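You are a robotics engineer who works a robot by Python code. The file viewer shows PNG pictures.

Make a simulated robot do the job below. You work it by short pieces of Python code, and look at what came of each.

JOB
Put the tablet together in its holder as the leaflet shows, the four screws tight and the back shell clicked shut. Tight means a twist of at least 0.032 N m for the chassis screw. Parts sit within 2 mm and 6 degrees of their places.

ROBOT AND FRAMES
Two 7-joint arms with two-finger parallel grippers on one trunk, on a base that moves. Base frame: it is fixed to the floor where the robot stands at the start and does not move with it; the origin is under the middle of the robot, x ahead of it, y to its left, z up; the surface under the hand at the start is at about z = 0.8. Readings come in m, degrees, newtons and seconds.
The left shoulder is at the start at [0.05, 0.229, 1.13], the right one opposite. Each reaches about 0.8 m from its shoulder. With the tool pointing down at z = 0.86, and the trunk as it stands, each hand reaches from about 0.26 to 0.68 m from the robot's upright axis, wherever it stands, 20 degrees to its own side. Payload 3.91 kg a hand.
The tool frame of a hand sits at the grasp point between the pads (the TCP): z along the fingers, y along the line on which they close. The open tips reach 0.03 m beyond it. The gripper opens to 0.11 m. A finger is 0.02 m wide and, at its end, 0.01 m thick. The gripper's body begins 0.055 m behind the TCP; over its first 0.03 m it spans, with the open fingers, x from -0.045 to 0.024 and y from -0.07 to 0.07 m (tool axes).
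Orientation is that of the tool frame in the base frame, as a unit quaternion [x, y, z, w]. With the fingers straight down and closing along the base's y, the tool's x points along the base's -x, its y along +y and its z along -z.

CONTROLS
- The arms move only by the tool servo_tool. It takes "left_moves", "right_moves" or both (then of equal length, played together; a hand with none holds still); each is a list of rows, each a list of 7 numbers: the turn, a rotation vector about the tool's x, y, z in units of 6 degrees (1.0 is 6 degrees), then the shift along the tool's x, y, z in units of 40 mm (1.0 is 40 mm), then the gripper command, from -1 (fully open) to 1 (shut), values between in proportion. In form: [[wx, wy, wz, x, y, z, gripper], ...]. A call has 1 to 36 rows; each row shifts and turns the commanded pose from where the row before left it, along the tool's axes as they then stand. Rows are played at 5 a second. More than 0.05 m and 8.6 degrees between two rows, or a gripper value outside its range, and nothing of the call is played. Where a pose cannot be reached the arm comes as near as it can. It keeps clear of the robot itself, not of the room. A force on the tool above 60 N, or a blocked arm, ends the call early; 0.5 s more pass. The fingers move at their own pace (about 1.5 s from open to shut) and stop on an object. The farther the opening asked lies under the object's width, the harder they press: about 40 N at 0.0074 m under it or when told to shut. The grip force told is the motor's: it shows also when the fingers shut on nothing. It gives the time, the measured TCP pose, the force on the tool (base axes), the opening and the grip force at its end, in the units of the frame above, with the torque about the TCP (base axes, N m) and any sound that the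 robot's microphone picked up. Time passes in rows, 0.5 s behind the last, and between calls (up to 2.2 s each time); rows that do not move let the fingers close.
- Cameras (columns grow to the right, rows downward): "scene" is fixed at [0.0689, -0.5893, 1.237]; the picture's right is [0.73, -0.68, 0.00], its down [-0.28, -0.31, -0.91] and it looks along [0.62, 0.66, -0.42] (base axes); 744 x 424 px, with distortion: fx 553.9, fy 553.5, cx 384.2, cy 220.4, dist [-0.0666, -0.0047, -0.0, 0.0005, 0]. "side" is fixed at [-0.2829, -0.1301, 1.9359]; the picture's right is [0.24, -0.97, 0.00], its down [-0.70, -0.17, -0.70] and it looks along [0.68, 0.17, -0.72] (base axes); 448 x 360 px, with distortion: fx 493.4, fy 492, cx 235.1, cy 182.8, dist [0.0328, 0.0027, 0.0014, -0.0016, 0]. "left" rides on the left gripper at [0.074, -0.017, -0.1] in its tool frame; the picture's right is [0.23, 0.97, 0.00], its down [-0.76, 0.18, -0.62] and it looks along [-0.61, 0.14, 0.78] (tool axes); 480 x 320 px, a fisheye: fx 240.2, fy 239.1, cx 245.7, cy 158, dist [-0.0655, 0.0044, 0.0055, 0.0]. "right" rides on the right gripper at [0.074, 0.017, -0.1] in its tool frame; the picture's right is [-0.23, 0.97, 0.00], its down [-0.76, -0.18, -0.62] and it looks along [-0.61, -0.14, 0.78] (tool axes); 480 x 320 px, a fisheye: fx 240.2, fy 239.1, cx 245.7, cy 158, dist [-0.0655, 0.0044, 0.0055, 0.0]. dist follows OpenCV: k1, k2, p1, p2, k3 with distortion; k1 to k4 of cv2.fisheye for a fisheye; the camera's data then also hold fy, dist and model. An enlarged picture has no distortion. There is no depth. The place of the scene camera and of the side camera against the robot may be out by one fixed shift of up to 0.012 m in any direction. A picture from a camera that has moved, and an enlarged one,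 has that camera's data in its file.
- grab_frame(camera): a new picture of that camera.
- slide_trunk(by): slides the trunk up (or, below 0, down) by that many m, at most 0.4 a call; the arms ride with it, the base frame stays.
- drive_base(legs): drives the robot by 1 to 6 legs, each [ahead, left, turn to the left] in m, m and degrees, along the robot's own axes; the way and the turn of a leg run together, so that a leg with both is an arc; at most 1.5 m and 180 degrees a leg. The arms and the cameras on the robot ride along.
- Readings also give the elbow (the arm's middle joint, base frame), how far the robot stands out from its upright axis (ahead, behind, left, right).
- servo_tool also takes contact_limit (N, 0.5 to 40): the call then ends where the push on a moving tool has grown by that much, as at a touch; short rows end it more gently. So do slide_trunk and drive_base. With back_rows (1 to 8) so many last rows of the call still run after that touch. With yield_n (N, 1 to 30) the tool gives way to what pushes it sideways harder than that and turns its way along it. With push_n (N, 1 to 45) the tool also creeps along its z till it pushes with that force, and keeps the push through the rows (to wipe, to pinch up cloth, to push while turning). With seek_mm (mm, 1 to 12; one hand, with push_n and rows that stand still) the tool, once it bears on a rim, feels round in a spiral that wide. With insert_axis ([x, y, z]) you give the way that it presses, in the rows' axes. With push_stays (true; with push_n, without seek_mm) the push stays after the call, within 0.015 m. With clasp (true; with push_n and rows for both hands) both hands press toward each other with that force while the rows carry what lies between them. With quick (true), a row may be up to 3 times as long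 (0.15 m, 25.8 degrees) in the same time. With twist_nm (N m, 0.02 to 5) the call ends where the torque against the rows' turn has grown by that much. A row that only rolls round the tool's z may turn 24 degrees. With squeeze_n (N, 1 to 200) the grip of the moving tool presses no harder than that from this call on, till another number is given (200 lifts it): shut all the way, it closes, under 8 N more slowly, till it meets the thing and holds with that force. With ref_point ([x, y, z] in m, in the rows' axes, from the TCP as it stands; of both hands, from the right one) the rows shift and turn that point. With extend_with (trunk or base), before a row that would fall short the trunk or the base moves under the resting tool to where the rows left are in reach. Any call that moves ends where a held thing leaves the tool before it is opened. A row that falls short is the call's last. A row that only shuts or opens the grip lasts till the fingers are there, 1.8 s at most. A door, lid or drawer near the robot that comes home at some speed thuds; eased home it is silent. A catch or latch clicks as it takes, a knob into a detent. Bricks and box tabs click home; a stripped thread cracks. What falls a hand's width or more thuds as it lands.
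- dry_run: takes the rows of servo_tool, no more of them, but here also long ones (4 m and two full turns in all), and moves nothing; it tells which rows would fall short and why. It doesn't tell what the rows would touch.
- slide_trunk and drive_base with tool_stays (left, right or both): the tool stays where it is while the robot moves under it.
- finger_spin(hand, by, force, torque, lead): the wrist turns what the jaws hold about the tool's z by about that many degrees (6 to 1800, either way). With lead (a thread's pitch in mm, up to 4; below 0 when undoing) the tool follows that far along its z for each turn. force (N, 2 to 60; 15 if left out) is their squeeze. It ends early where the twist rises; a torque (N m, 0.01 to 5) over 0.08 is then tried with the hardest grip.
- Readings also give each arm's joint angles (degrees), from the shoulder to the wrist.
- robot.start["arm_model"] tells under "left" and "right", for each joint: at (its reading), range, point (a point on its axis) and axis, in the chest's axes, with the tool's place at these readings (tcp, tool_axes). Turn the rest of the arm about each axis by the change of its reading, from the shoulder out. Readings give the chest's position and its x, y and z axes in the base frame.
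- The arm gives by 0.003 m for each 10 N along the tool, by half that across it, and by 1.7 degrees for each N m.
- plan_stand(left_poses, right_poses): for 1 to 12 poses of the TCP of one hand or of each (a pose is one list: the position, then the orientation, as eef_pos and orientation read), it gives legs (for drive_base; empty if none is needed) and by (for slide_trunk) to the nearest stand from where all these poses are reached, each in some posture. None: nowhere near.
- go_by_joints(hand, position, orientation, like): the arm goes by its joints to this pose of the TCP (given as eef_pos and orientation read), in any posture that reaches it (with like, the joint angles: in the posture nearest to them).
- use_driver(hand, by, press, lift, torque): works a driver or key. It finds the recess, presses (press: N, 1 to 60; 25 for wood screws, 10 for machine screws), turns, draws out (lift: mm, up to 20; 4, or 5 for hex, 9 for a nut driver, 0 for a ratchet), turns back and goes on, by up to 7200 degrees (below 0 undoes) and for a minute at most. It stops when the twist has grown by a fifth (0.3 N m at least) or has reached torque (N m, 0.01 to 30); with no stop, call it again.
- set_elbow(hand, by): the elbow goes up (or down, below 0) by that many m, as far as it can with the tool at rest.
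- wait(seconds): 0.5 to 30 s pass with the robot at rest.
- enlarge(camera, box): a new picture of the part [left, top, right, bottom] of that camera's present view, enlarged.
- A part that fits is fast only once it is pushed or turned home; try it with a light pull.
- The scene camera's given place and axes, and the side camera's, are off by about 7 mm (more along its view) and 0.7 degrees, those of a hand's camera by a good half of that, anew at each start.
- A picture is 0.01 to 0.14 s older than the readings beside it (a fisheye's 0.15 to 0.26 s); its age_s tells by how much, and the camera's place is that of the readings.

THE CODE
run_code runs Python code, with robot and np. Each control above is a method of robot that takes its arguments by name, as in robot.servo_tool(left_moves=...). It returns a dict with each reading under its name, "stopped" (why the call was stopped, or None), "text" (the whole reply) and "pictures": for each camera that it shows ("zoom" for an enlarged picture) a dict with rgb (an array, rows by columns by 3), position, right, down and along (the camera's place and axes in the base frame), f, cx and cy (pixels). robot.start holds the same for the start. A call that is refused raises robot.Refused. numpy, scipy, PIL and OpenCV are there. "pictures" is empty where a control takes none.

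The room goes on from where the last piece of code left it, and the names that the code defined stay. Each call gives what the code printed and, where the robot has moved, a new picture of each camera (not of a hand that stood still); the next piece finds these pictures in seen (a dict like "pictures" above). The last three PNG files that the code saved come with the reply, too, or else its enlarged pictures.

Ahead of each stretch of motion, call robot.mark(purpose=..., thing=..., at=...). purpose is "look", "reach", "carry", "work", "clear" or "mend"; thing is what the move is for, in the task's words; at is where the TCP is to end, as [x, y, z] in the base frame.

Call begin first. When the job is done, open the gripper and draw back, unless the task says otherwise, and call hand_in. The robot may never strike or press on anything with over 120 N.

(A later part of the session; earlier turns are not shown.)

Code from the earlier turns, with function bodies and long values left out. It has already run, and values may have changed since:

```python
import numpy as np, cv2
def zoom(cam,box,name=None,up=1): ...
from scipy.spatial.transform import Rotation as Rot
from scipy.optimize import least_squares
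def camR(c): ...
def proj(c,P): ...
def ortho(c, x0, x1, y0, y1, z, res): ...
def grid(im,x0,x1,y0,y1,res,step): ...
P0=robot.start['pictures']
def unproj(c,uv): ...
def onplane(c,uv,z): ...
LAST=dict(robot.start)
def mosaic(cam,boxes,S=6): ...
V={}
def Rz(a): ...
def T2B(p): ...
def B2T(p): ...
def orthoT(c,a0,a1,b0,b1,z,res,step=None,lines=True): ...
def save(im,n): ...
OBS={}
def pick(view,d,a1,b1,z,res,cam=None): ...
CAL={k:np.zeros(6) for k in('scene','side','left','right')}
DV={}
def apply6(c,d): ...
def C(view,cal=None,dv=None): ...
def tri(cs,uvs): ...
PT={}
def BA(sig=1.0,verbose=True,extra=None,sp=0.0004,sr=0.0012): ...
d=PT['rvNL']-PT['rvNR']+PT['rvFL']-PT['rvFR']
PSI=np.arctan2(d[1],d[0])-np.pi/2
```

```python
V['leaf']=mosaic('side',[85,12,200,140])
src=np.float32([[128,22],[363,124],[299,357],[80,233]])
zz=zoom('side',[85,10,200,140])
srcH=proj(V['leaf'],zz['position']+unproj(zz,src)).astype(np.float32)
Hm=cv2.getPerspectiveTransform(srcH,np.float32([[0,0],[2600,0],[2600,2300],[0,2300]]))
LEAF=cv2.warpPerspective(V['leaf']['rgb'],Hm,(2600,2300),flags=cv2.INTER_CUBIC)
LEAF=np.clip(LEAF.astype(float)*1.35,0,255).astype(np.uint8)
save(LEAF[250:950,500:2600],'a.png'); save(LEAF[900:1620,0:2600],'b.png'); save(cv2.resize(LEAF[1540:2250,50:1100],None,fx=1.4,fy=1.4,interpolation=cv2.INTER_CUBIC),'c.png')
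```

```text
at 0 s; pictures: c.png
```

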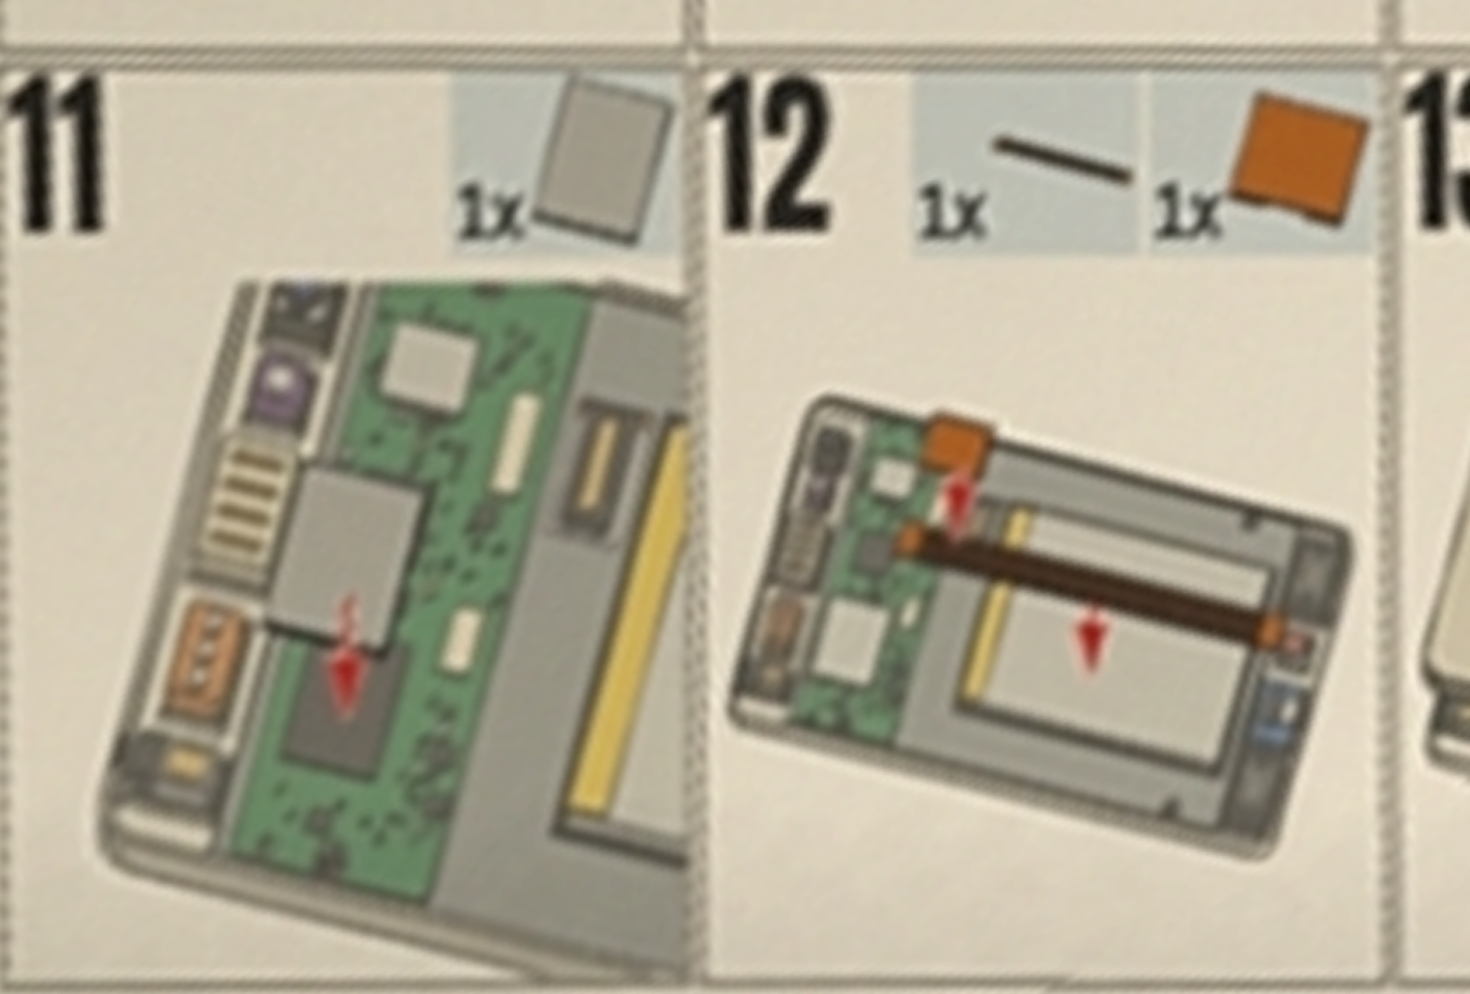

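View /workdir/runs/start0/a.png

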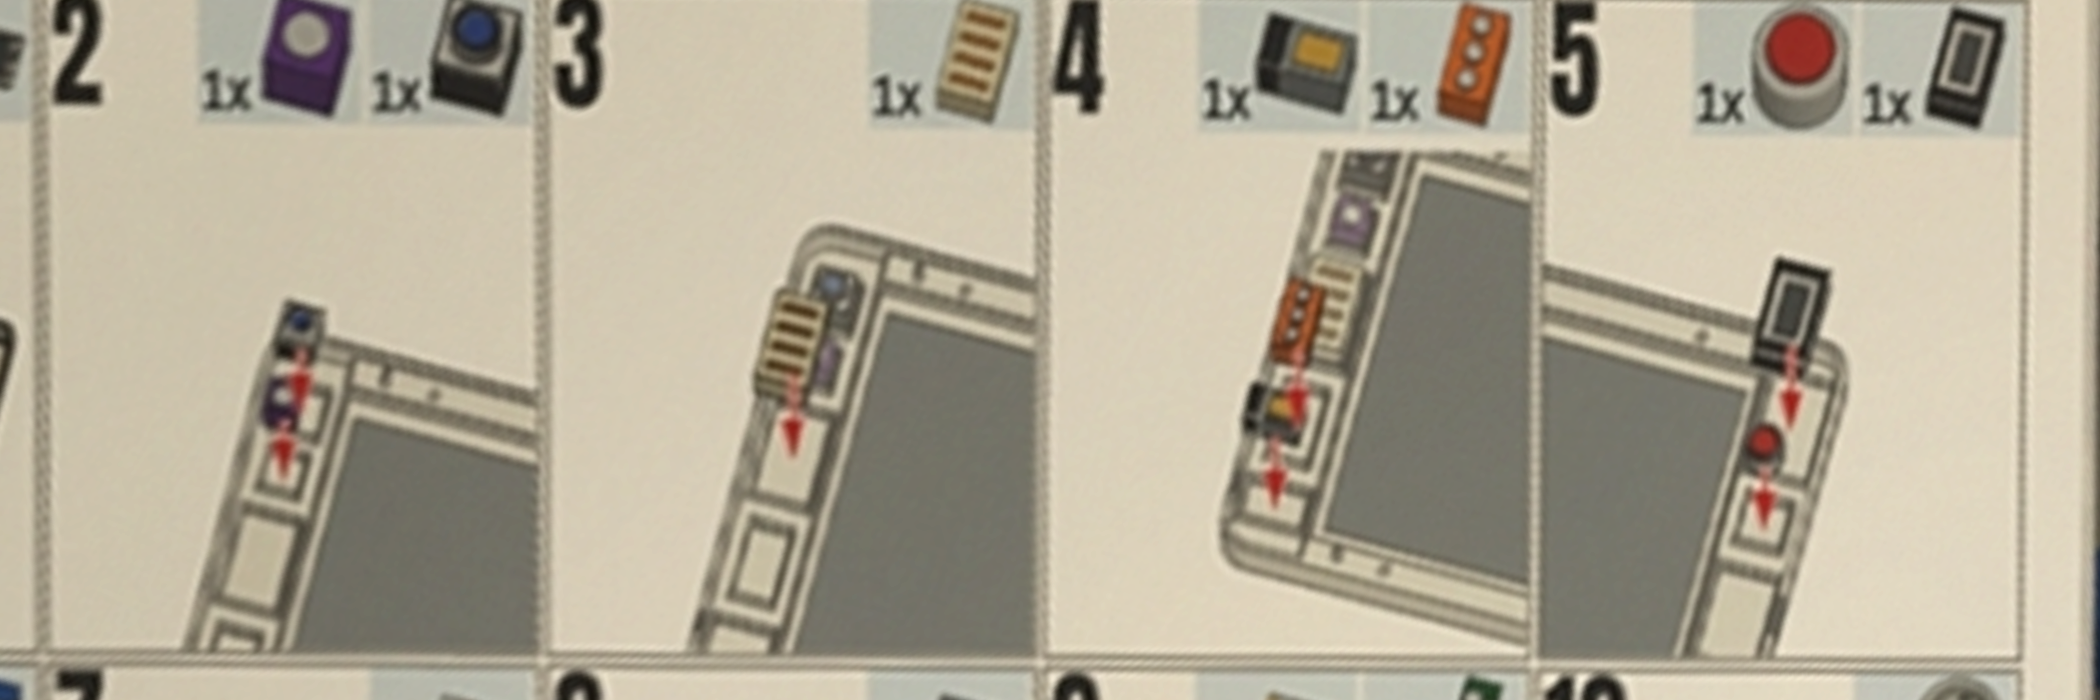

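View /workdir/runs/start0/b.png

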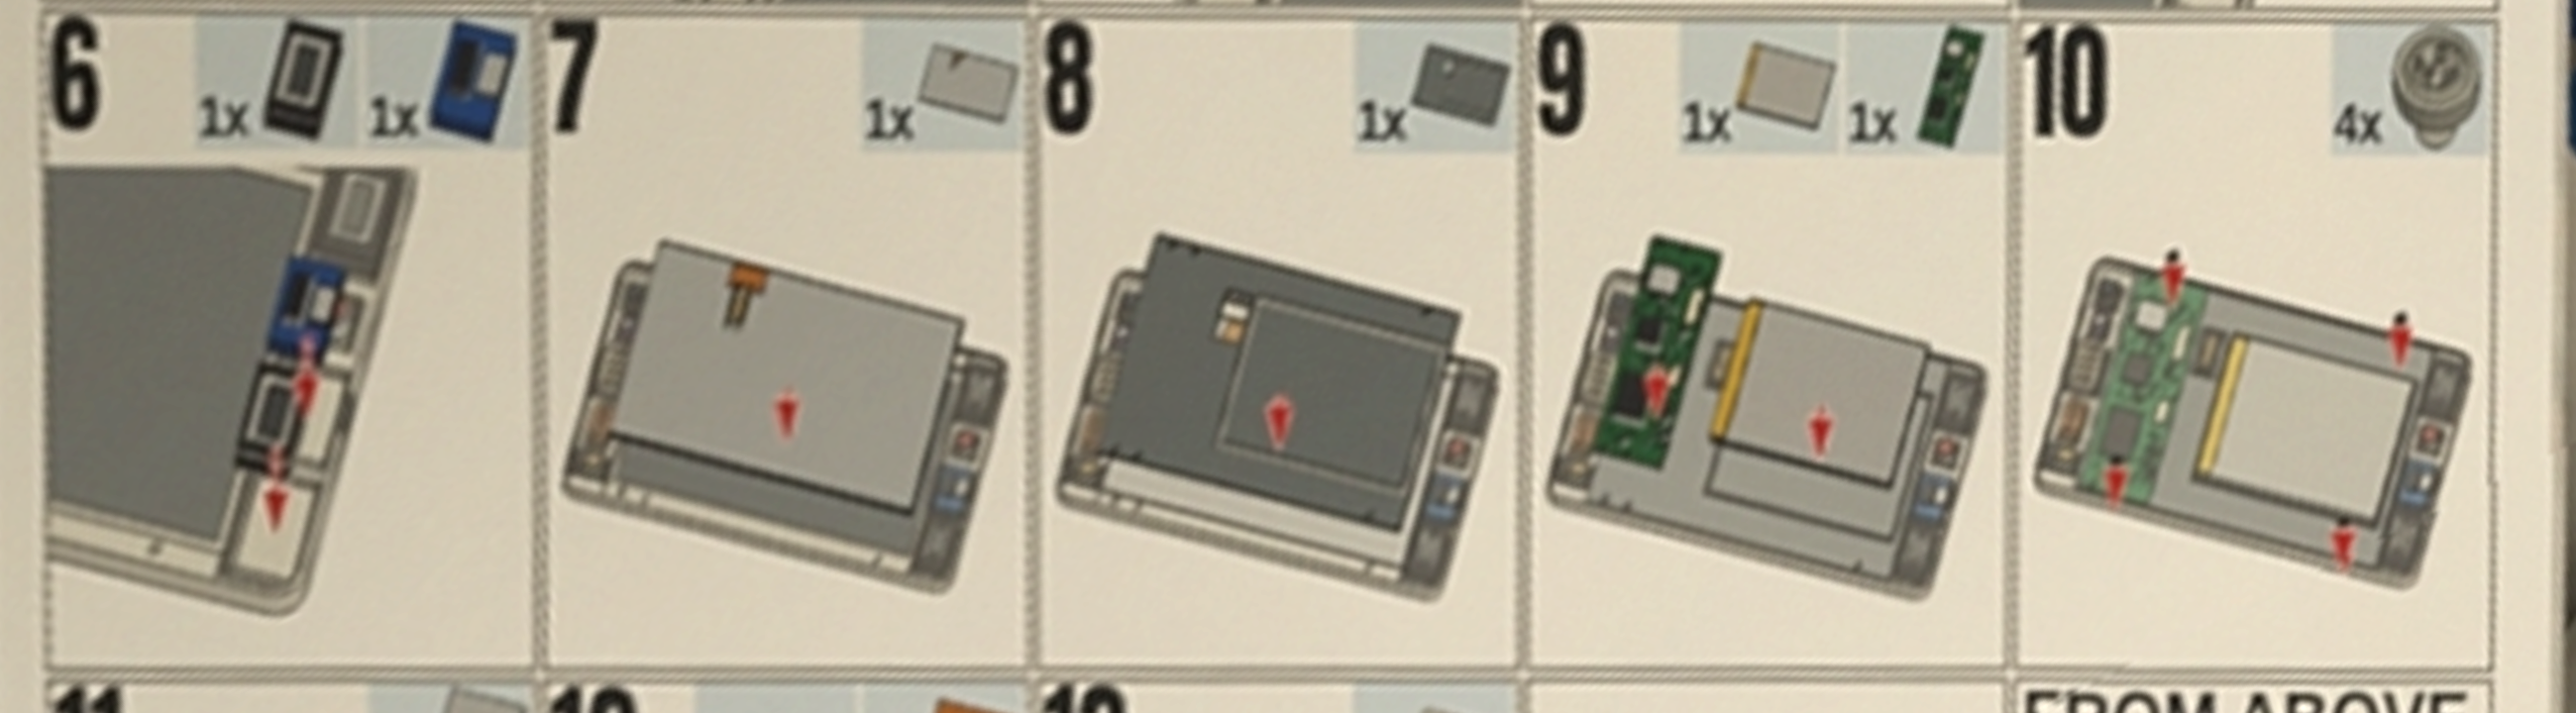

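```python
LOG=[]
def upd(r,show=True):
    global LAST
    LAST={**LAST,**{k:v for k,v in r.items() if k!='pictures'}}
    LOG.append({k:v for k,v in r.items() if k!='pictures'})
    if show: print(r['text'])
    return r
tgt=T2B([160,240,0]); th=PSI
w=Rz(-th/2)@tgt/(2*np.sin(th/2)/th)
print(w)
robot.mark(purpose='reach',thing='tablet holder',at=list(map(float,T2B([660,293,1050]))))
r=upd(robot.drive_base(legs=[[float(w[0]),float(w[1]),float(np.degrees(th))]]))
print(B2T(r['left_eef_pos']),B2T(r['right_eef_pos']),B2T(r['chest position']))
```

```text
[0.209 0.202 0.   ]
time: 2.5
left_eef_pos: [0.7201, -0.0144, 1.0522]
left_orientation: [0.218, 0.976, 0.0, 0.001]
left_wrist_force: [-0.6, 0.0, -0.4]
left_torque: [-0.03, -0.01, 0.0]
left_width: 0.1098
left_grasp_force: 0.1
left_joint angles: [95.7, 16.9, -77.7, 78.8, -87.2, 104.7, -117.3]
left_elbow: [0.6889, 0.2739, 1.1637]
right_eef_pos: [0.4703, -0.2819, 1.0499]
right_orientation: [0.216, 0.976, 0.0, 0.001]
right_wrist_force: [0.5, -0.3, 0.4]
right_torque: [-0.01, -0.02, -0.03]
right_width: 0.1101
right_grasp_force: 0.0
right_joint angles: [-23.5, 129.4, 27.7, 115.1, 122.5, -74.5, 38.1]
right_elbow: [0.1852, -0.3307, 1.3106]
trunk travel left (down, up): [-0.35, 0.153]
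robot x, y, heading: [0.2422, 0.1484, -24.8]
stands out: [0.546, 0.295, 0.367, 0.538]
chest position: [0.2443, 0.1481, 1.1302]
chest axes: [[0.9064, -0.4225, 0.0005], [0.4225, 0.9064, 0.0002], [-0.0006, 0.0, 1.0]]
[ 660.9972  286.0667 1052.2   ] [ 544.9077  -61.035  1049.9   ] [ 160.6912  236.2085 1130.2   ]
at 2 s; pictures: scene, right, left, side
```

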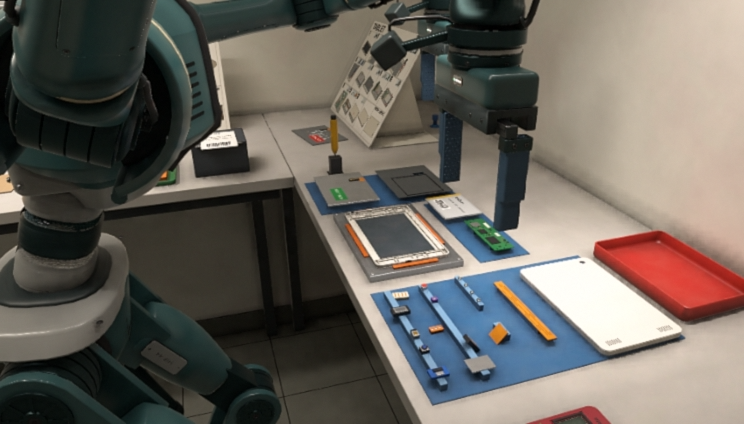

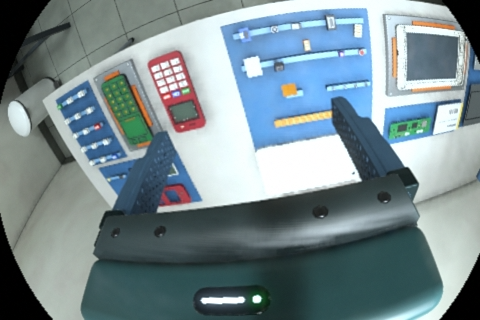

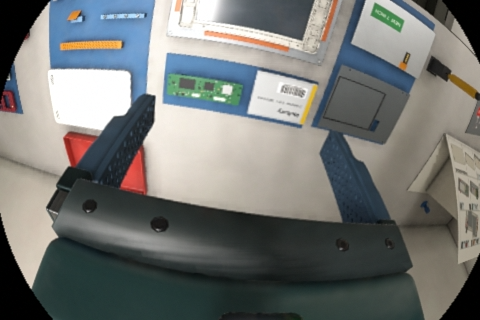

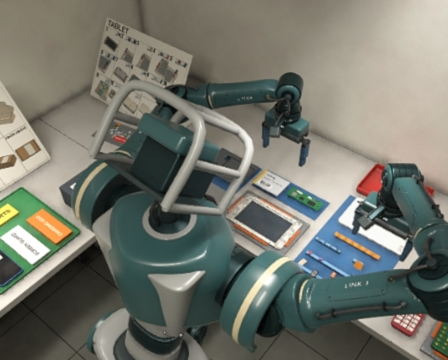

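```python
V['sc1']=mosaic('scene',[[295,105,540,300],[365,225,700,415]])
V['si1']=mosaic('side',[[215,165,335,255],[295,190,390,310]])
V['l1']=mosaic('left',[[45,0,480,150]])
V['r1']=mosaic('right',[[220,0,480,190]])
def inTool(c):
    R=Rot.from_quat(c['quat']).as_matrix()
    return (np.array(c['position'])-c['eef'])@R*1e3, camR(c)@R
for v in('l0','l1','r0','r1'): print(v,inTool(V[v])[0],inTool(V[v])[1][2],inTool(V[v])[1][0])
save(orthoT(C('l1'),470,880,-130,700,812,0.6,50),'a.png')
save(orthoT(C('r1'),470,880,-130,700,812,0.6,50),'b.png')
```

```text
l0 [  71.9029  -17.9    -101.3564] [-0.6088  0.1398  0.7809] [0.2263 0.9741 0.0021]
l1 [  73.0412  -16.9315 -100.6501] [-0.6051  0.1416  0.7835] [ 0.2274  0.9738 -0.0003]
r0 [ 72.9  18.4 -98.9] [-0.606  -0.1424  0.7826] [-0.228   0.9737  0.0006]
r1 [  72.3826   17.112  -101.0342] [-0.6062 -0.1419  0.7825] [-0.2282  0.9736 -0.0001]
at 2 s; pictures: a.png, b.png
```

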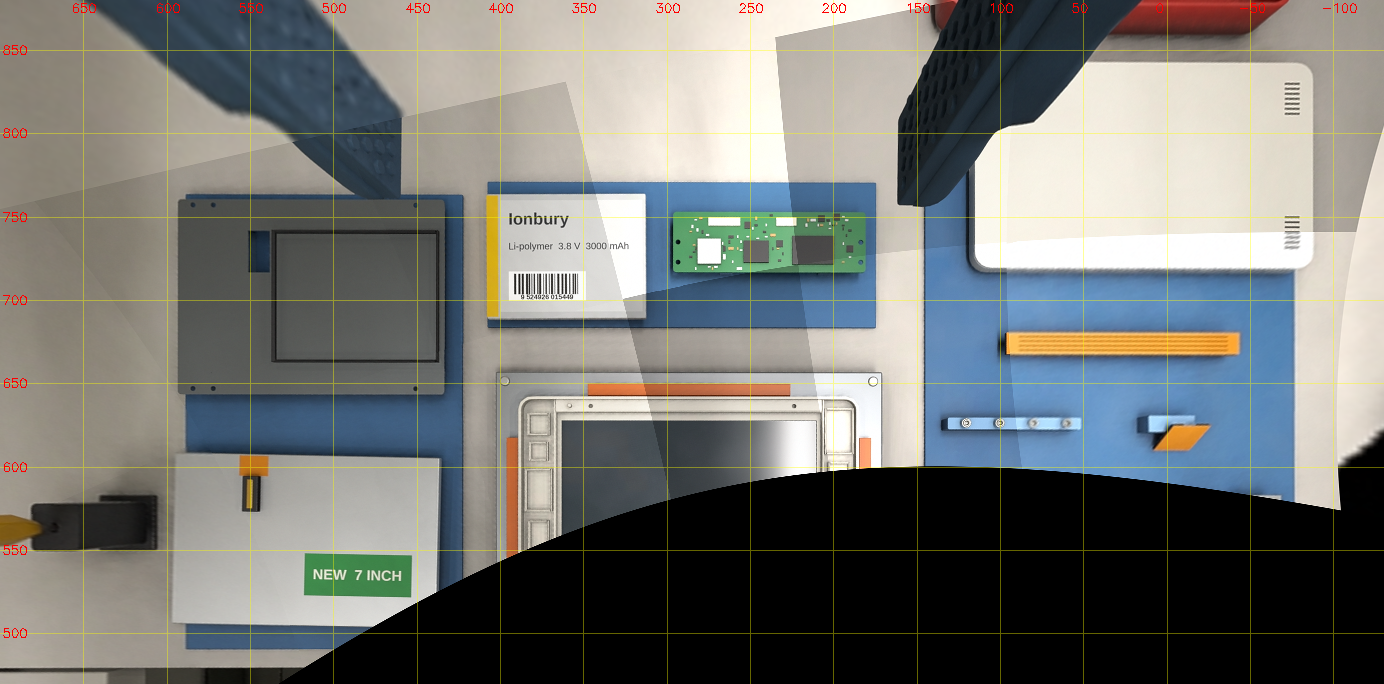

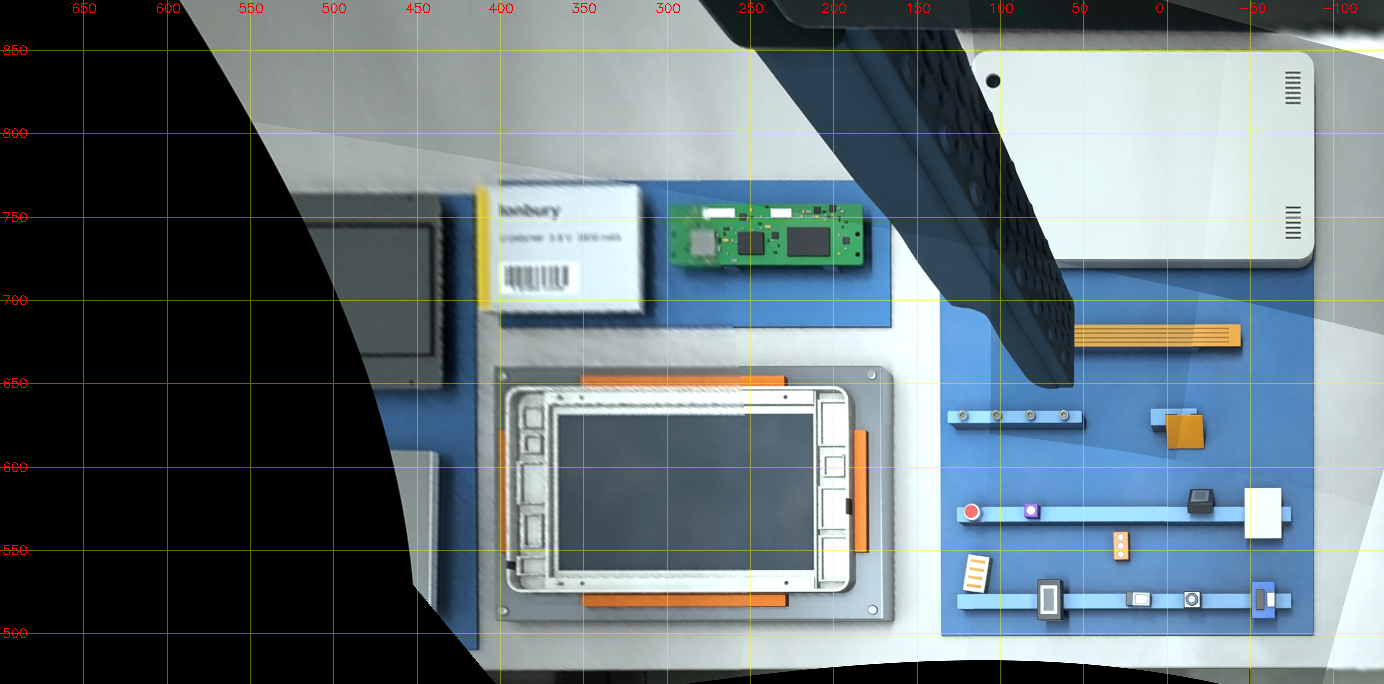

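```python
for v in('l0','l1','r0','r1'): print(v,V[v]['position'],V[v]['eef'],camR(V[v])[:,2])
print(np.linalg.norm(V['l0']['position']-V['r0']['position']),np.linalg.norm(V['l1']['position']-V['r1']['position']))
print(np.linalg.norm(V['l0']['eef']-V['r0']['eef']),np.linalg.norm(V['l1']['eef']-V['r1']['eef']))
AM=robot.start['arm_model']
def fk(side,q,full=False):
    m=AM[side]; R=np.eye(3); t=np.zeros(3); pts=[]
    for i in range(7):
        ax=np.array(m['axis'][i]); ax=ax/np.linalg.norm(ax); p=np.array(m['point'][i])
        pts.append(R@p+t)
        Ri=Rot.from_rotvec(ax*np.radians(q[i]-m['at'][i])).as_matrix()
        t=R@(p-Ri@p)+t; R=R@Ri
    P=R@np.array(m['tcp'])+t; RR=R@np.array(m['tool_axes']).T
    return (P,RR,pts) if full else (P,RR)
def fkB(side,r):
    P,R=fk(side,r[side+'_joint angles']); Rc=np.array(r['chest axes'])
    return np.array(r['chest position'])+P@Rc, Rc.T@R
for r in (robot.start,LAST):
    for s in('left','right'): print(s,fkB(s,r)[0],r[s+'_eef_pos'])
print(type(LAST['left_eef_pos']),LAST['left_joint angles'],LAST['chest axes'])
g=robot.grab_frame(camera='left'); print(g['text']); print(g['pictures']['left']['position'], [k for k in g])
```

```text
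l0 [0.4287 0.0348 1.1516] [0.5004 0.0527 1.0501] [-0.0016  0.6232 -0.7821]
l1 [0.6466 0.0014 1.1527] [ 0.7201 -0.0144  1.0522] [ 0.0003  0.623  -0.7823]
r0 [ 0.3143 -0.2777  1.1493] [ 0.3872 -0.2961  1.0504] [-0.0006  0.6225 -0.7826]
r1 [ 0.4117 -0.2358  1.1508] [ 0.4703 -0.2819  1.0499] [ 0.001   0.624  -0.7814]
0.3327895731539677 0.3338344799447774
0.36670938084537735 0.36600762287143684
left [0.4998 0.0519 1.0522] [0.5004, 0.0527, 1.0501]
right [ 0.3864 -0.2961  1.0507] [0.3872, -0.2961, 1.0504]
left [ 0.7197 -0.0166  1.0519] [0.7201, -0.0144, 1.0522]
right [ 0.4705 -0.2835  1.0502] [0.4703, -0.2819, 1.0499]
<class 'list'> [95.7, 16.9, -77.7, 78.8, -87.2, 104.7, -117.3] [[0.9064, -0.4225, 0.0005], [0.4225, 0.9064, 0.0002], [-0.0006, 0.0, 1.0]]
taken
[0.6466 0.0014 1.1527] ['stopped', 'text', 'taken', 'pictures']
at 2 s; pictures: none, as the robot has not moved
```

```python
def gray(im): return cv2.cvtColor(im,cv2.COLOR_RGB2GRAY).astype(np.float32)
def patch(c,P,half,res,key='rgb'):
    n=int(round(half/res)); o=np.arange(n,-n-1,-1)*res
    A,B=np.meshgrid(P[0]+o,P[1]+o,indexing='ij')
    uv=proj(c,T2B(np.stack([A,B,np.full_like(A,P[2])],-1))).astype(np.float32)
    H,W=c['rgb'].shape[:2]
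    if uv[...,0].min()<2 or uv[...,1].min()<2 or uv[...,0].max()>W-3 or uv[...,1].max()>H-3: return None
    if 'ok' in c and not c['ok'][uv[::4,::4,1].astype(int),uv[::4,::4,0].astype(int)].all(): return None
    if (T2B(P)-c['position'])@c['along']<0.02: return None
    return cv2.remap(c['rgb'],uv[...,0],uv[...,1],cv2.INTER_LINEAR)
def prep(p,s=1.0): return cv2.GaussianBlur(gray(p),(0,0),s)
def ncc(t,im):
    m=cv2.matchTemplate(im,t,cv2.TM_CCOEFF_NORMED); _,v,_,(x,y)=cv2.minMaxLoc(m)
    if x==0 or y==0 or x==m.shape[1]-1 or y==m.shape[0]-1: return None
    dx=(m[y,x-1]-m[y,x+1])/(2*(m[y,x-1]-2*v+m[y,x+1])-1e-9); dy=(m[y-1,x]-m[y+1,x])/(2*(m[y-1,x]-2*v+m[y+1,x])-1e-9)
    return v,np.array([-(y+dy-(m.shape[0]-1)/2),-(x+dx-(m.shape[1]-1)/2)])
def match(cref,c,P,half=3.5,search=4,res=0.15,Pc=None):
    Pc=P if Pc is None else Pc
    t=patch(cref,P,half,res); im=patch(c,Pc,half+search,res)
    if t is None or im is None: return None
    t=prep(t,1.2); im=prep(im,1.2)
    if t.std()<4: return None
    r=ncc(t,im)
    if r is None: return None
    return r[0],proj(c,T2B(np.array(Pc)+np.r_[r[1]*res,0])),r[1]*res
# first tie the new views to the old points
REF={}
for n in list(PT):
    REF[n]=[v for v in('l0','r0','sc0') if (v,n) in OBS][0]
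    P=B2T(PT[n])
    for v in V:
        if v in('leaf',): continue
        if v==REF[n]: OBS[(v,n)]=proj(C(v),PT[n]); continue
        m=match(C(REF[n]),C(v),P,half=4,search=8 if v[-1]=='1' else 2)
        if m and m[0]>0.8: OBS[(v,n)]=m[1]
s=BA(0.7,sp=0.0007,sr=0.0013)
for n in ('rvNL','rvNR','rvFL','rvFR','hNL','hNR','hFL','hFR','chNR','shH','m1NL','m1NR'): print(n,B2T(PT[n]).round(1))
```

```text
scene [-0.62 -0.35  0.02] [ 0.83 -2.15 16.19]
side [0.11 0.02 0.12] [ 0.52 -3.86  6.59]
left [-0.53 -0.11  0.16] [ 0.74 -2.23  2.9 ]
right [-0.16  0.04 -0.21] [ 0.4   0.81 -6.59]
l0 22 rms 0.44 [('m3NL', np.float64(1.0)), ('pur', np.float64(0.7)), ('m1NR', np.float64(0.7))] (array([-0.02, -0.02,  0.05]), array([ 0.42, -0.36, -0.21]))
l1 8 rms 0.43 [('m3NR', np.float64(0.7)), ('lb2', np.float64(0.6)), ('m3FR', np.float64(0.4))] (array([-0.  ,  0.01, -0.04]), array([-0.35,  0.19,  0.42]))
r0 19 rms 0.59 [('rvNL', np.float64(1.0)), ('s3', np.float64(1.0)), ('s1', np.float64(0.8))] (array([-0.1 ,  0.01, -0.03]), array([-0.41,  0.84, -1.  ]))
r1 13 rms 0.52 [('m3NL', np.float64(1.0)), ('m1NL', np.float64(0.9)), ('rvNL', np.float64(0.6))] (array([ 0.08, -0.01,  0.01]), array([ 0.44, -0.74,  0.54]))
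sc0 27 rms 0.58 [('m3NR', np.float64(2.4)), ('s4', np.float64(0.8)), ('cam', np.float64(0.6))] 
sc1 17 rms 0.47 [('m3NR', np.float64(1.4)), ('m2NR', np.float64(0.5)), ('m3FR', np.float64(0.5))] 
si0 20 rms 0.44 [('s1', np.float64(0.9)), ('s4', np.float64(0.8)), ('cam', np.float64(0.8))] 
si1 13 rms 0.37 [('s4', np.float64(0.8)), ('m3NL', np.float64(0.6)), ('m3NR', np.float64(0.5))] 
rvNL [512.3 393.3 817.1]
rvNR [513.1 175.7 816.6]
rvFL [651.  393.3 817.6]
rvFR [651.7 176.3 817. ]
hNL [527.9 341.8 821.2]
hNR [528.1 223.2 820.9]
hFL [635.9 342.1 821.6]
hFR [636.1 223.4 821.3]
chNR [646.4 445.9 818. ]
shH [823.5 103.4 818.4]
m1NL [498.9 140.4 805.4]
m1NR [499.1 -86.9 804.4]
at 2 s; pictures: none, as the robot has not moved
```

```python
V['rf0']=mosaic('right',[[135,110,200,185],[315,85,385,160]])
V['lf0']=mosaic('left',[[100,85,170,160],[305,115,375,190]])
MOUNT={}
for s,vs in (('left',('l0','l1')),('right',('r0','r1'))):
    MOUNT[s]=(np.mean([inTool(V[v])[0] for v in vs],0)/1e3, None)
# nominal mounts from the description's axes
def nomR(sg):
    al=np.array([-0.6062,0.1415*sg,0.7826]); al/=np.linalg.norm(al)
    rt=np.array([0.1415*sg,0.6062,0]); rt/=np.linalg.norm(rt)
    return np.array([rt,np.cross(al,rt),al])
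MOUNT['left']=(np.array([0.0735,-0.017,-0.1003]),nomR(1)); MOUNT['right']=(np.array([0.0735,0.017,-0.1003]),nomR(-1))
print(MOUNT)
def toolcam(c,cal=None):
    # the same picture with the camera placed in the tool frame
    p,R=MOUNT[c['cam']]; d=dict(c); d['position']=p.copy(); d['right'],d['down'],d['along']=R
    return apply6(d,(CAL if cal is None else cal)[c['cam']])
def crop(c,P,half,scale=1.0,segs=(),pts=(),col=(255,0,0)):
    u,v=proj(c,P); x0=int(round(u))-half; y0=int(round(v))-half
    M=np.array([[scale,0,-x0*scale],[0,scale,-y0*scale]],float)
    im=cv2.warpAffine(c['rgb'],M,(int(2*half*scale),int(2*half*scale)),flags=cv2.INTER_CUBIC)
    im=(255*(im/255.)**GAM).astype(np.uint8)
    for a,b in segs:
        L=np.linspace(a,b,8); uv=(proj(c,L)-[x0,y0])*scale
        cv2.polylines(im,[np.round(uv*16).astype(np.int32)],False,col,1,cv2.LINE_AA,4)
    for p in pts:
        uv=(proj(c,p)-[x0,y0])*scale; cv2.circle(im,tuple(np.round(uv*16).astype(int)),32,col,1,cv2.LINE_AA,4)
    return im,(x0,y0,scale)
GAM=0.6
def finger_segs(w,sg):
    y=sg*w/2; S=[]
    for x in(-.01,.01):
        S.append(([x,y,.03],[x,y,0.0])); S.append(([x,y,.03],[x,y+sg*.01,.03]))
    S.append(([-.01,y,.03],[.01,y,.03])); S.append(([-.01,y+sg*.01,.03],[.01,y+sg*.01,.03]))
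    return [(np.array(a),np.array(b)) for a,b in S]
Z6={k:np.zeros(6) for k in CAL}
ims=[];CR={}
for v in('lf0','rf0'):
    row=[]
    for sg in(-1,1):
        im,CR[(v,sg)]=crop(toolcam(V[v],Z6),np.array([0,sg*.055,.02]),170,2,finger_segs(V[v]['width'],sg)); row.append(im)
    ims.append(np.hstack(row))
save(np.vstack(ims),'a.png')
```

```text
{'left': (array([ 0.0735, -0.017 , -0.1003]), array([[ 0.2273,  0.9738,  0.    ],
       [-0.7621,  0.1779, -0.6225],
       [-0.6062,  0.1415,  0.7826]])), 'right': (array([ 0.0735,  0.017 , -0.1003]), array([[-0.2273,  0.9738,  0.    ],
       [-0.7621, -0.1779, -0.6225],
       [-0.6062, -0.1415,  0.7826]]))}
at 2 s; pictures: a.png
```

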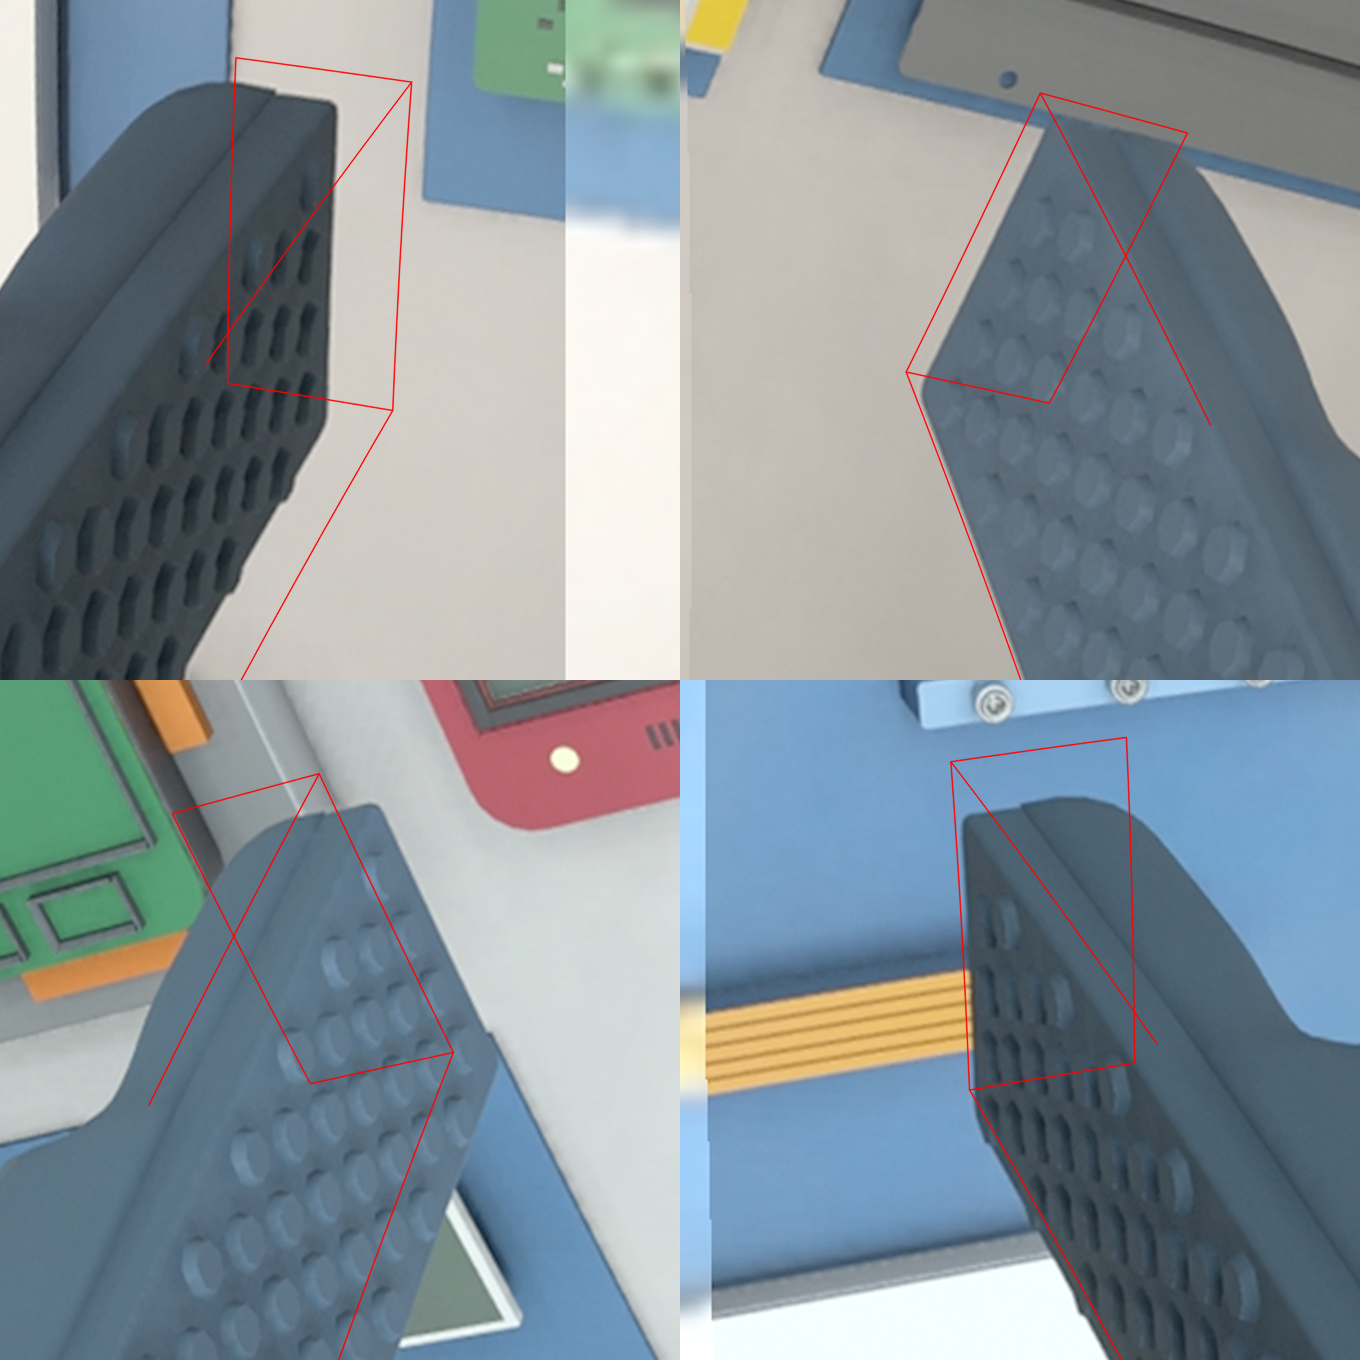

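```python
FOBS={}
def uncrop(cr,u,v): return np.array([cr[0]+u/cr[2],cr[1]+v/cr[2]])
for (v,sg,sx),(u,w) in {('lf0',-1,1):(337,101),('lf0',-1,-1):(327,424),('lf0',1,1):(1051-680,113),('lf0',1,-1):(919-680,390),
   ('rf0',-1,1):(378,801-680),('rf0',-1,-1):(500,1061-680),('rf0',1,1):(963-680,816-680),('rf0',1,-1):(976-680,1113-680)}.items():
    FOBS[(v,sg,sx)]=uncrop(CR[(v,sg)],u,w)
def toolpose(c):
    # tool pose from a (corrected) hand camera view
    t=toolcam(c); R=camR(c).T@camR(t); return np.asarray(c['position'])-R@t['position'],R
ims=[]
for sv,hv in (('sc0','r0'),('sc1','r1'),('sc0','l0'),('sc1','l1')):
    p,R=toolpose(C(hv)); row=[]
    for sg in(1,-1):
        im,CR[(sv,hv,sg)]=crop(C(sv),p+R@np.array([0,sg*.055,.025]),110,1.6,[(p+R@a,p+R@b) for a,b in finger_segs(.11,sg)]); row.append(im)
    ims.append(np.hstack(row))
save(np.vstack([np.hstack(ims[:2]),np.hstack(ims[2:])]),'a.png')
```

```text
at 2 s; pictures: a.png
```

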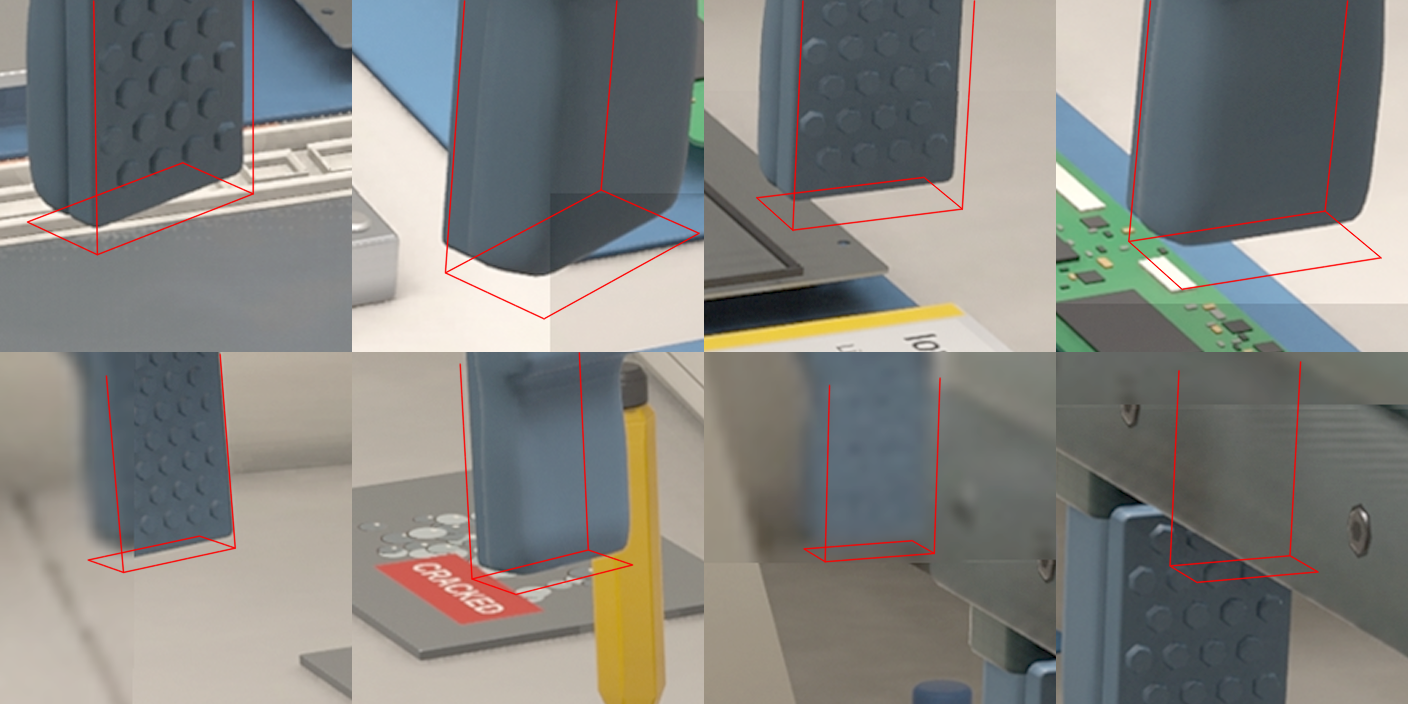

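```python
SOBS={}
for (sv,hv,sg,sx),(u,w) in {('sc0','r0',1,1):(100,226),('sc0','r0',1,-1):(242,172),('sc0','r0',-1,1):(91,240),('sc1','r1',1,1):(92,199),('sc1','r1',1,-1):(249,181),('sc1','r1',-1,1):(71,208),
    ('sc0','l0',1,-1):(232,185),('sc0','l0',-1,1):(126,211)}.items():
    SOBS[(sv,hv,sg,sx)]=uncrop(CR[(sv,hv,sg)],u,w)
def fuse(c):
    if 'raw' in c or c['cam'] not in('left','right'): return c
    c['raw']=(np.array(c['position']),camR(c))
    p,Rm=MOUNT[c['cam']]
    R1=Rot.from_matrix(camR(c).T@Rm); R2=Rot.from_quat(c['quat'])
    R=(R1*Rot.from_rotvec(0.4*(R1.inv()*R2).as_rotvec())).as_matrix()
    t=0.5*(c['position']-R1.as_matrix()@p)+0.5*c['eef']
    c['position']=t+R@p; c['right'],c['down'],c['along']=Rm@R.T
    return c
for v in V: fuse(V[v])
FP=np.array([0.0095,0.0006,0.029])
def toolpose(c,cal=None):
    t=toolcam(c,cal); R=camR(c).T@camR(t); return np.asarray(c['position'])-R@t['position'],R
from scipy.optimize._numdiff import approx_derivative
PRI=[]  # extra priors
def BA(sig=0.7,verbose=True,sp=0.0005,sr=0.001,nfev=30):
    global FP
    cnt={}
    for v,k in OBS: cnt[k]=cnt.get(k,0)+1
    names=sorted(k for k in cnt if cnt[k]>=2); ni={n:i for i,n in enumerate(names)}
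    views=sorted({v for v,k in OBS if k in ni}); hv=[v for v in views if V[v]['cam'] in('left','right')]
    cams=['scene','side','left','right']
    for n in names:
        if n not in PT:
            vs=[v for v in views if (v,n) in OBS]; PT[n]=tri([C(v) for v in vs],[OBS[(v,n)] for v in vs])
    x0=np.concatenate([CAL[c] for c in cams]+[FP]+[DV.get(v,np.zeros(6)) for v in hv]+[PT[n] for n in names])
    idx={v:[i for i,n in enumerate(names) if (v,n) in OBS] for v in views}
    ob={v:np.array([OBS[(v,names[i])] for i in idx[v]]) for v in views}
    o1=27; o2=27+6*len(hv)
    def unpack(x):
        return {c:x[6*i:6*i+6] for i,c in enumerate(cams)},x[24:27],{v:x[o1+6*i:o1+6+6*i] for i,v in enumerate(hv)},x[o2:].reshape(-1,3)
    def corner(fp,w,sg,sx): return np.array([sx*fp[0],sg*(w/2+fp[1]),fp[2]])
    def fres(cal,fp,dv):
        r=[(proj(toolcam(V[v],cal),corner(fp,V[v]['width'],sg,sx))-uv)/1.5 for (v,sg,sx),uv in FOBS.items()]
        for (sv,h,sg,sx),uv in SOBS.items():
            p,R=toolpose(C(h,cal,dv),cal); r.append((proj(C(sv,cal,dv),p+R@corner(fp,V[h]['width'],sg,sx))-uv)/1.5)
        return np.concatenate(r)
    def rest(x):
        cal,fp,dv,P=unpack(x); r=[fres(cal,fp,dv),(fp-[.0098,.0005,.030])/[.001,.0005,.002]]
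        for c in cams: r.append(cal[c]/(np.array([.012]*3+[.01]*3) if c in('scene','side') else np.array([.006]*3+[.004]*3)))
        for v in hv:
            c=V[v]; c1=apply6(C(v,cal,{}),dv[v]); p0,R0=toolpose(C(v,cal,{}),cal); p1,R1=toolpose(c1,cal)
            r.append((p1-p0)/sp); r.append(dv[v][:3]/sr)
        for f in PRI: r.append(np.atleast_1d(f(cal,fp,dv,lambda n:P[ni[n]])))
        return np.concatenate(r)
    def rv(x,v):
        cal,fp,dv,P=unpack(x); return ((proj(C(v,cal,dv),P[idx[v]])-ob[v])/sig)
    def res(x): return np.concatenate([rv(x,v).ravel() for v in views]+[rest(x)])
    pn=[ni[n] for n in PRN if n in ni]
    def jac(x):
        Js=[]; h=1e-7
        for v in views:
            r0=rv(x,v); J=np.zeros((r0.size,len(x))); k=cams.index(V[v]['cam'])
            for j in list(range(6*k,6*k+6))+(list(range(o1+6*hv.index(v),o1+6*hv.index(v)+6)) if v in hv else []):
                y=x.copy(); y[j]+=h; J[:,j]=((rv(y,v)-r0)/h).ravel()
            for d in range(3):
                y=x.copy(); y[o2+d::3]+=h; D=(rv(y,v)-r0)/h; ii=np.arange(len(idx[v]))
                J[2*ii,o2+3*np.array(idx[v])+d]=D[:,0]; J[2*ii+1,o2+3*np.array(idx[v])+d]=D[:,1]
            Js.append(J)
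        r0=rest(x); J=np.zeros((len(r0),len(x)))
        for j in list(range(o2))+[o2+3*i+d for i in pn for d in range(3)]:
            y=x.copy(); y[j]+=h; J[:,j]=(rest(y)-r0)/h
        return np.vstack(Js+[J])
    x=x0.copy()
    for it in range(nfev):
        r=res(x); J=jac(x); w=1/np.sqrt(1+(r/2.0)**2)
        Hs=(J*w[:,None]).T@J; dx=-np.linalg.solve(Hs+1e-3*np.eye(len(x)),(J*w[:,None]).T@r); x+=dx
        if np.abs(dx[:o2]).max()<5e-6: break
    sd=np.sqrt(np.diag(np.linalg.inv(Hs+1e-3*np.eye(len(x)))))
    cal,FP,dv,P=unpack(x); CAL.update(cal); DV.update(dv); PT.update(dict(zip(names,P)))
    if verbose:
        for i,c in enumerate(cams): print(c,np.degrees(CAL[c][:3]).round(2),(CAL[c][3:]*1e3).round(2),'sd',np.degrees(sd[6*i:6*i+3]).round(2),(sd[6*i+3:6*i+6]*1e3).round(2))
        print('FP',FP*1e3,sd[24:27]*1e3,'fres max',np.abs(fres(cal,FP,dv)*1.5).max().round(1),'it',it,'pt sd',(sd[o2:].reshape(-1,3)[ni['rvNL']]*1e3).round(2))
        for v in views:
            e=np.linalg.norm(proj(C(v),P[idx[v]])-ob[v],axis=1)
            print(v,len(e),'rms %.2f max %.1f'%(np.sqrt((e**2).mean()),e.max()), ((toolpose(C(v))[0]-toolpose(C(v,None,{}))[0])*1e3).round(2) if v in DV else '')
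PRN=['rvNL','rvNR','rvFL','rvFR']
PRI=[lambda cal,fp,dv,P:np.array([P('rvNL')[2]-P('rvNR')[2]+P('rvFL')[2]-P('rvFR')[2],P('rvNL')[2]+P('rvNR')[2]-P('rvFL')[2]-P('rvFR')[2]])/0.0003]
BA()
for n in ('rvNL','rvNR','rvFL','rvFR','hNL','hNR','hFL','hFR','chNR','shH','m1NL','m1NR'): print(n,B2T(PT[n]).round(1))
```

```text
scene [-0.77 -0.33  0.07] [ 0.21 -0.76  8.77] sd [0.05 0.07 0.07] [0.79 1.62 1.22]
side [0.03 0.08 0.09] [-2.73 -4.09 -4.7 ] sd [0.11 0.1  0.06] [2.45 2.98 2.18]
left [-0.52 -0.16  0.17] [ 1.85 -2.77  3.97] sd [0.1  0.09 0.06] [0.29 1.04 1.3 ]
right [-0.18 -0.01 -0.22] [-1.87 -1.07 -6.53] sd [0.09 0.07 0.05] [0.23 1.04 1.31]
FP [ 9.5924  0.7378 29.8786] [0.0644 0.1263 1.6278] fres max 2.4 it 4 pt sd [0.57 0.68 1.73]
l0 22 rms 0.48 max 1.2 [-0.95 -0.06  0.42]
l1 8 rms 0.47 max 0.8 [ 0.4  -0.38 -0.4 ]
r0 19 rms 0.70 max 1.3 [-0.28  0.15  0.37]
r1 13 rms 0.56 max 1.1 [ 0.71  0.25 -0.4 ]
sc0 27 rms 0.65 max 2.5 
sc1 17 rms 0.49 max 1.4 
si0 20 rms 0.47 max 0.9 
si1 13 rms 0.36 max 0.7 
rvNL [511.6 395.6 811.9]
rvNR [512.3 175.6 811.9]
rvFL [652.  395.8 812. ]
rvFR [652.6 176.3 811.9]
hNL [527.3 343.5 816.1]
hNR [527.5 223.6 816.1]
hFL [636.6 343.9 816.3]
hFR [636.8 223.8 816.3]
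chNR [647.3 448.9 812.4]
shH [826.5 102.5 813.2]
m1NL [497.9 139.9 800.5]
m1NR [498.2 -89.7 799.7]
at 2 s; pictures: none, as the robot has not moved
```

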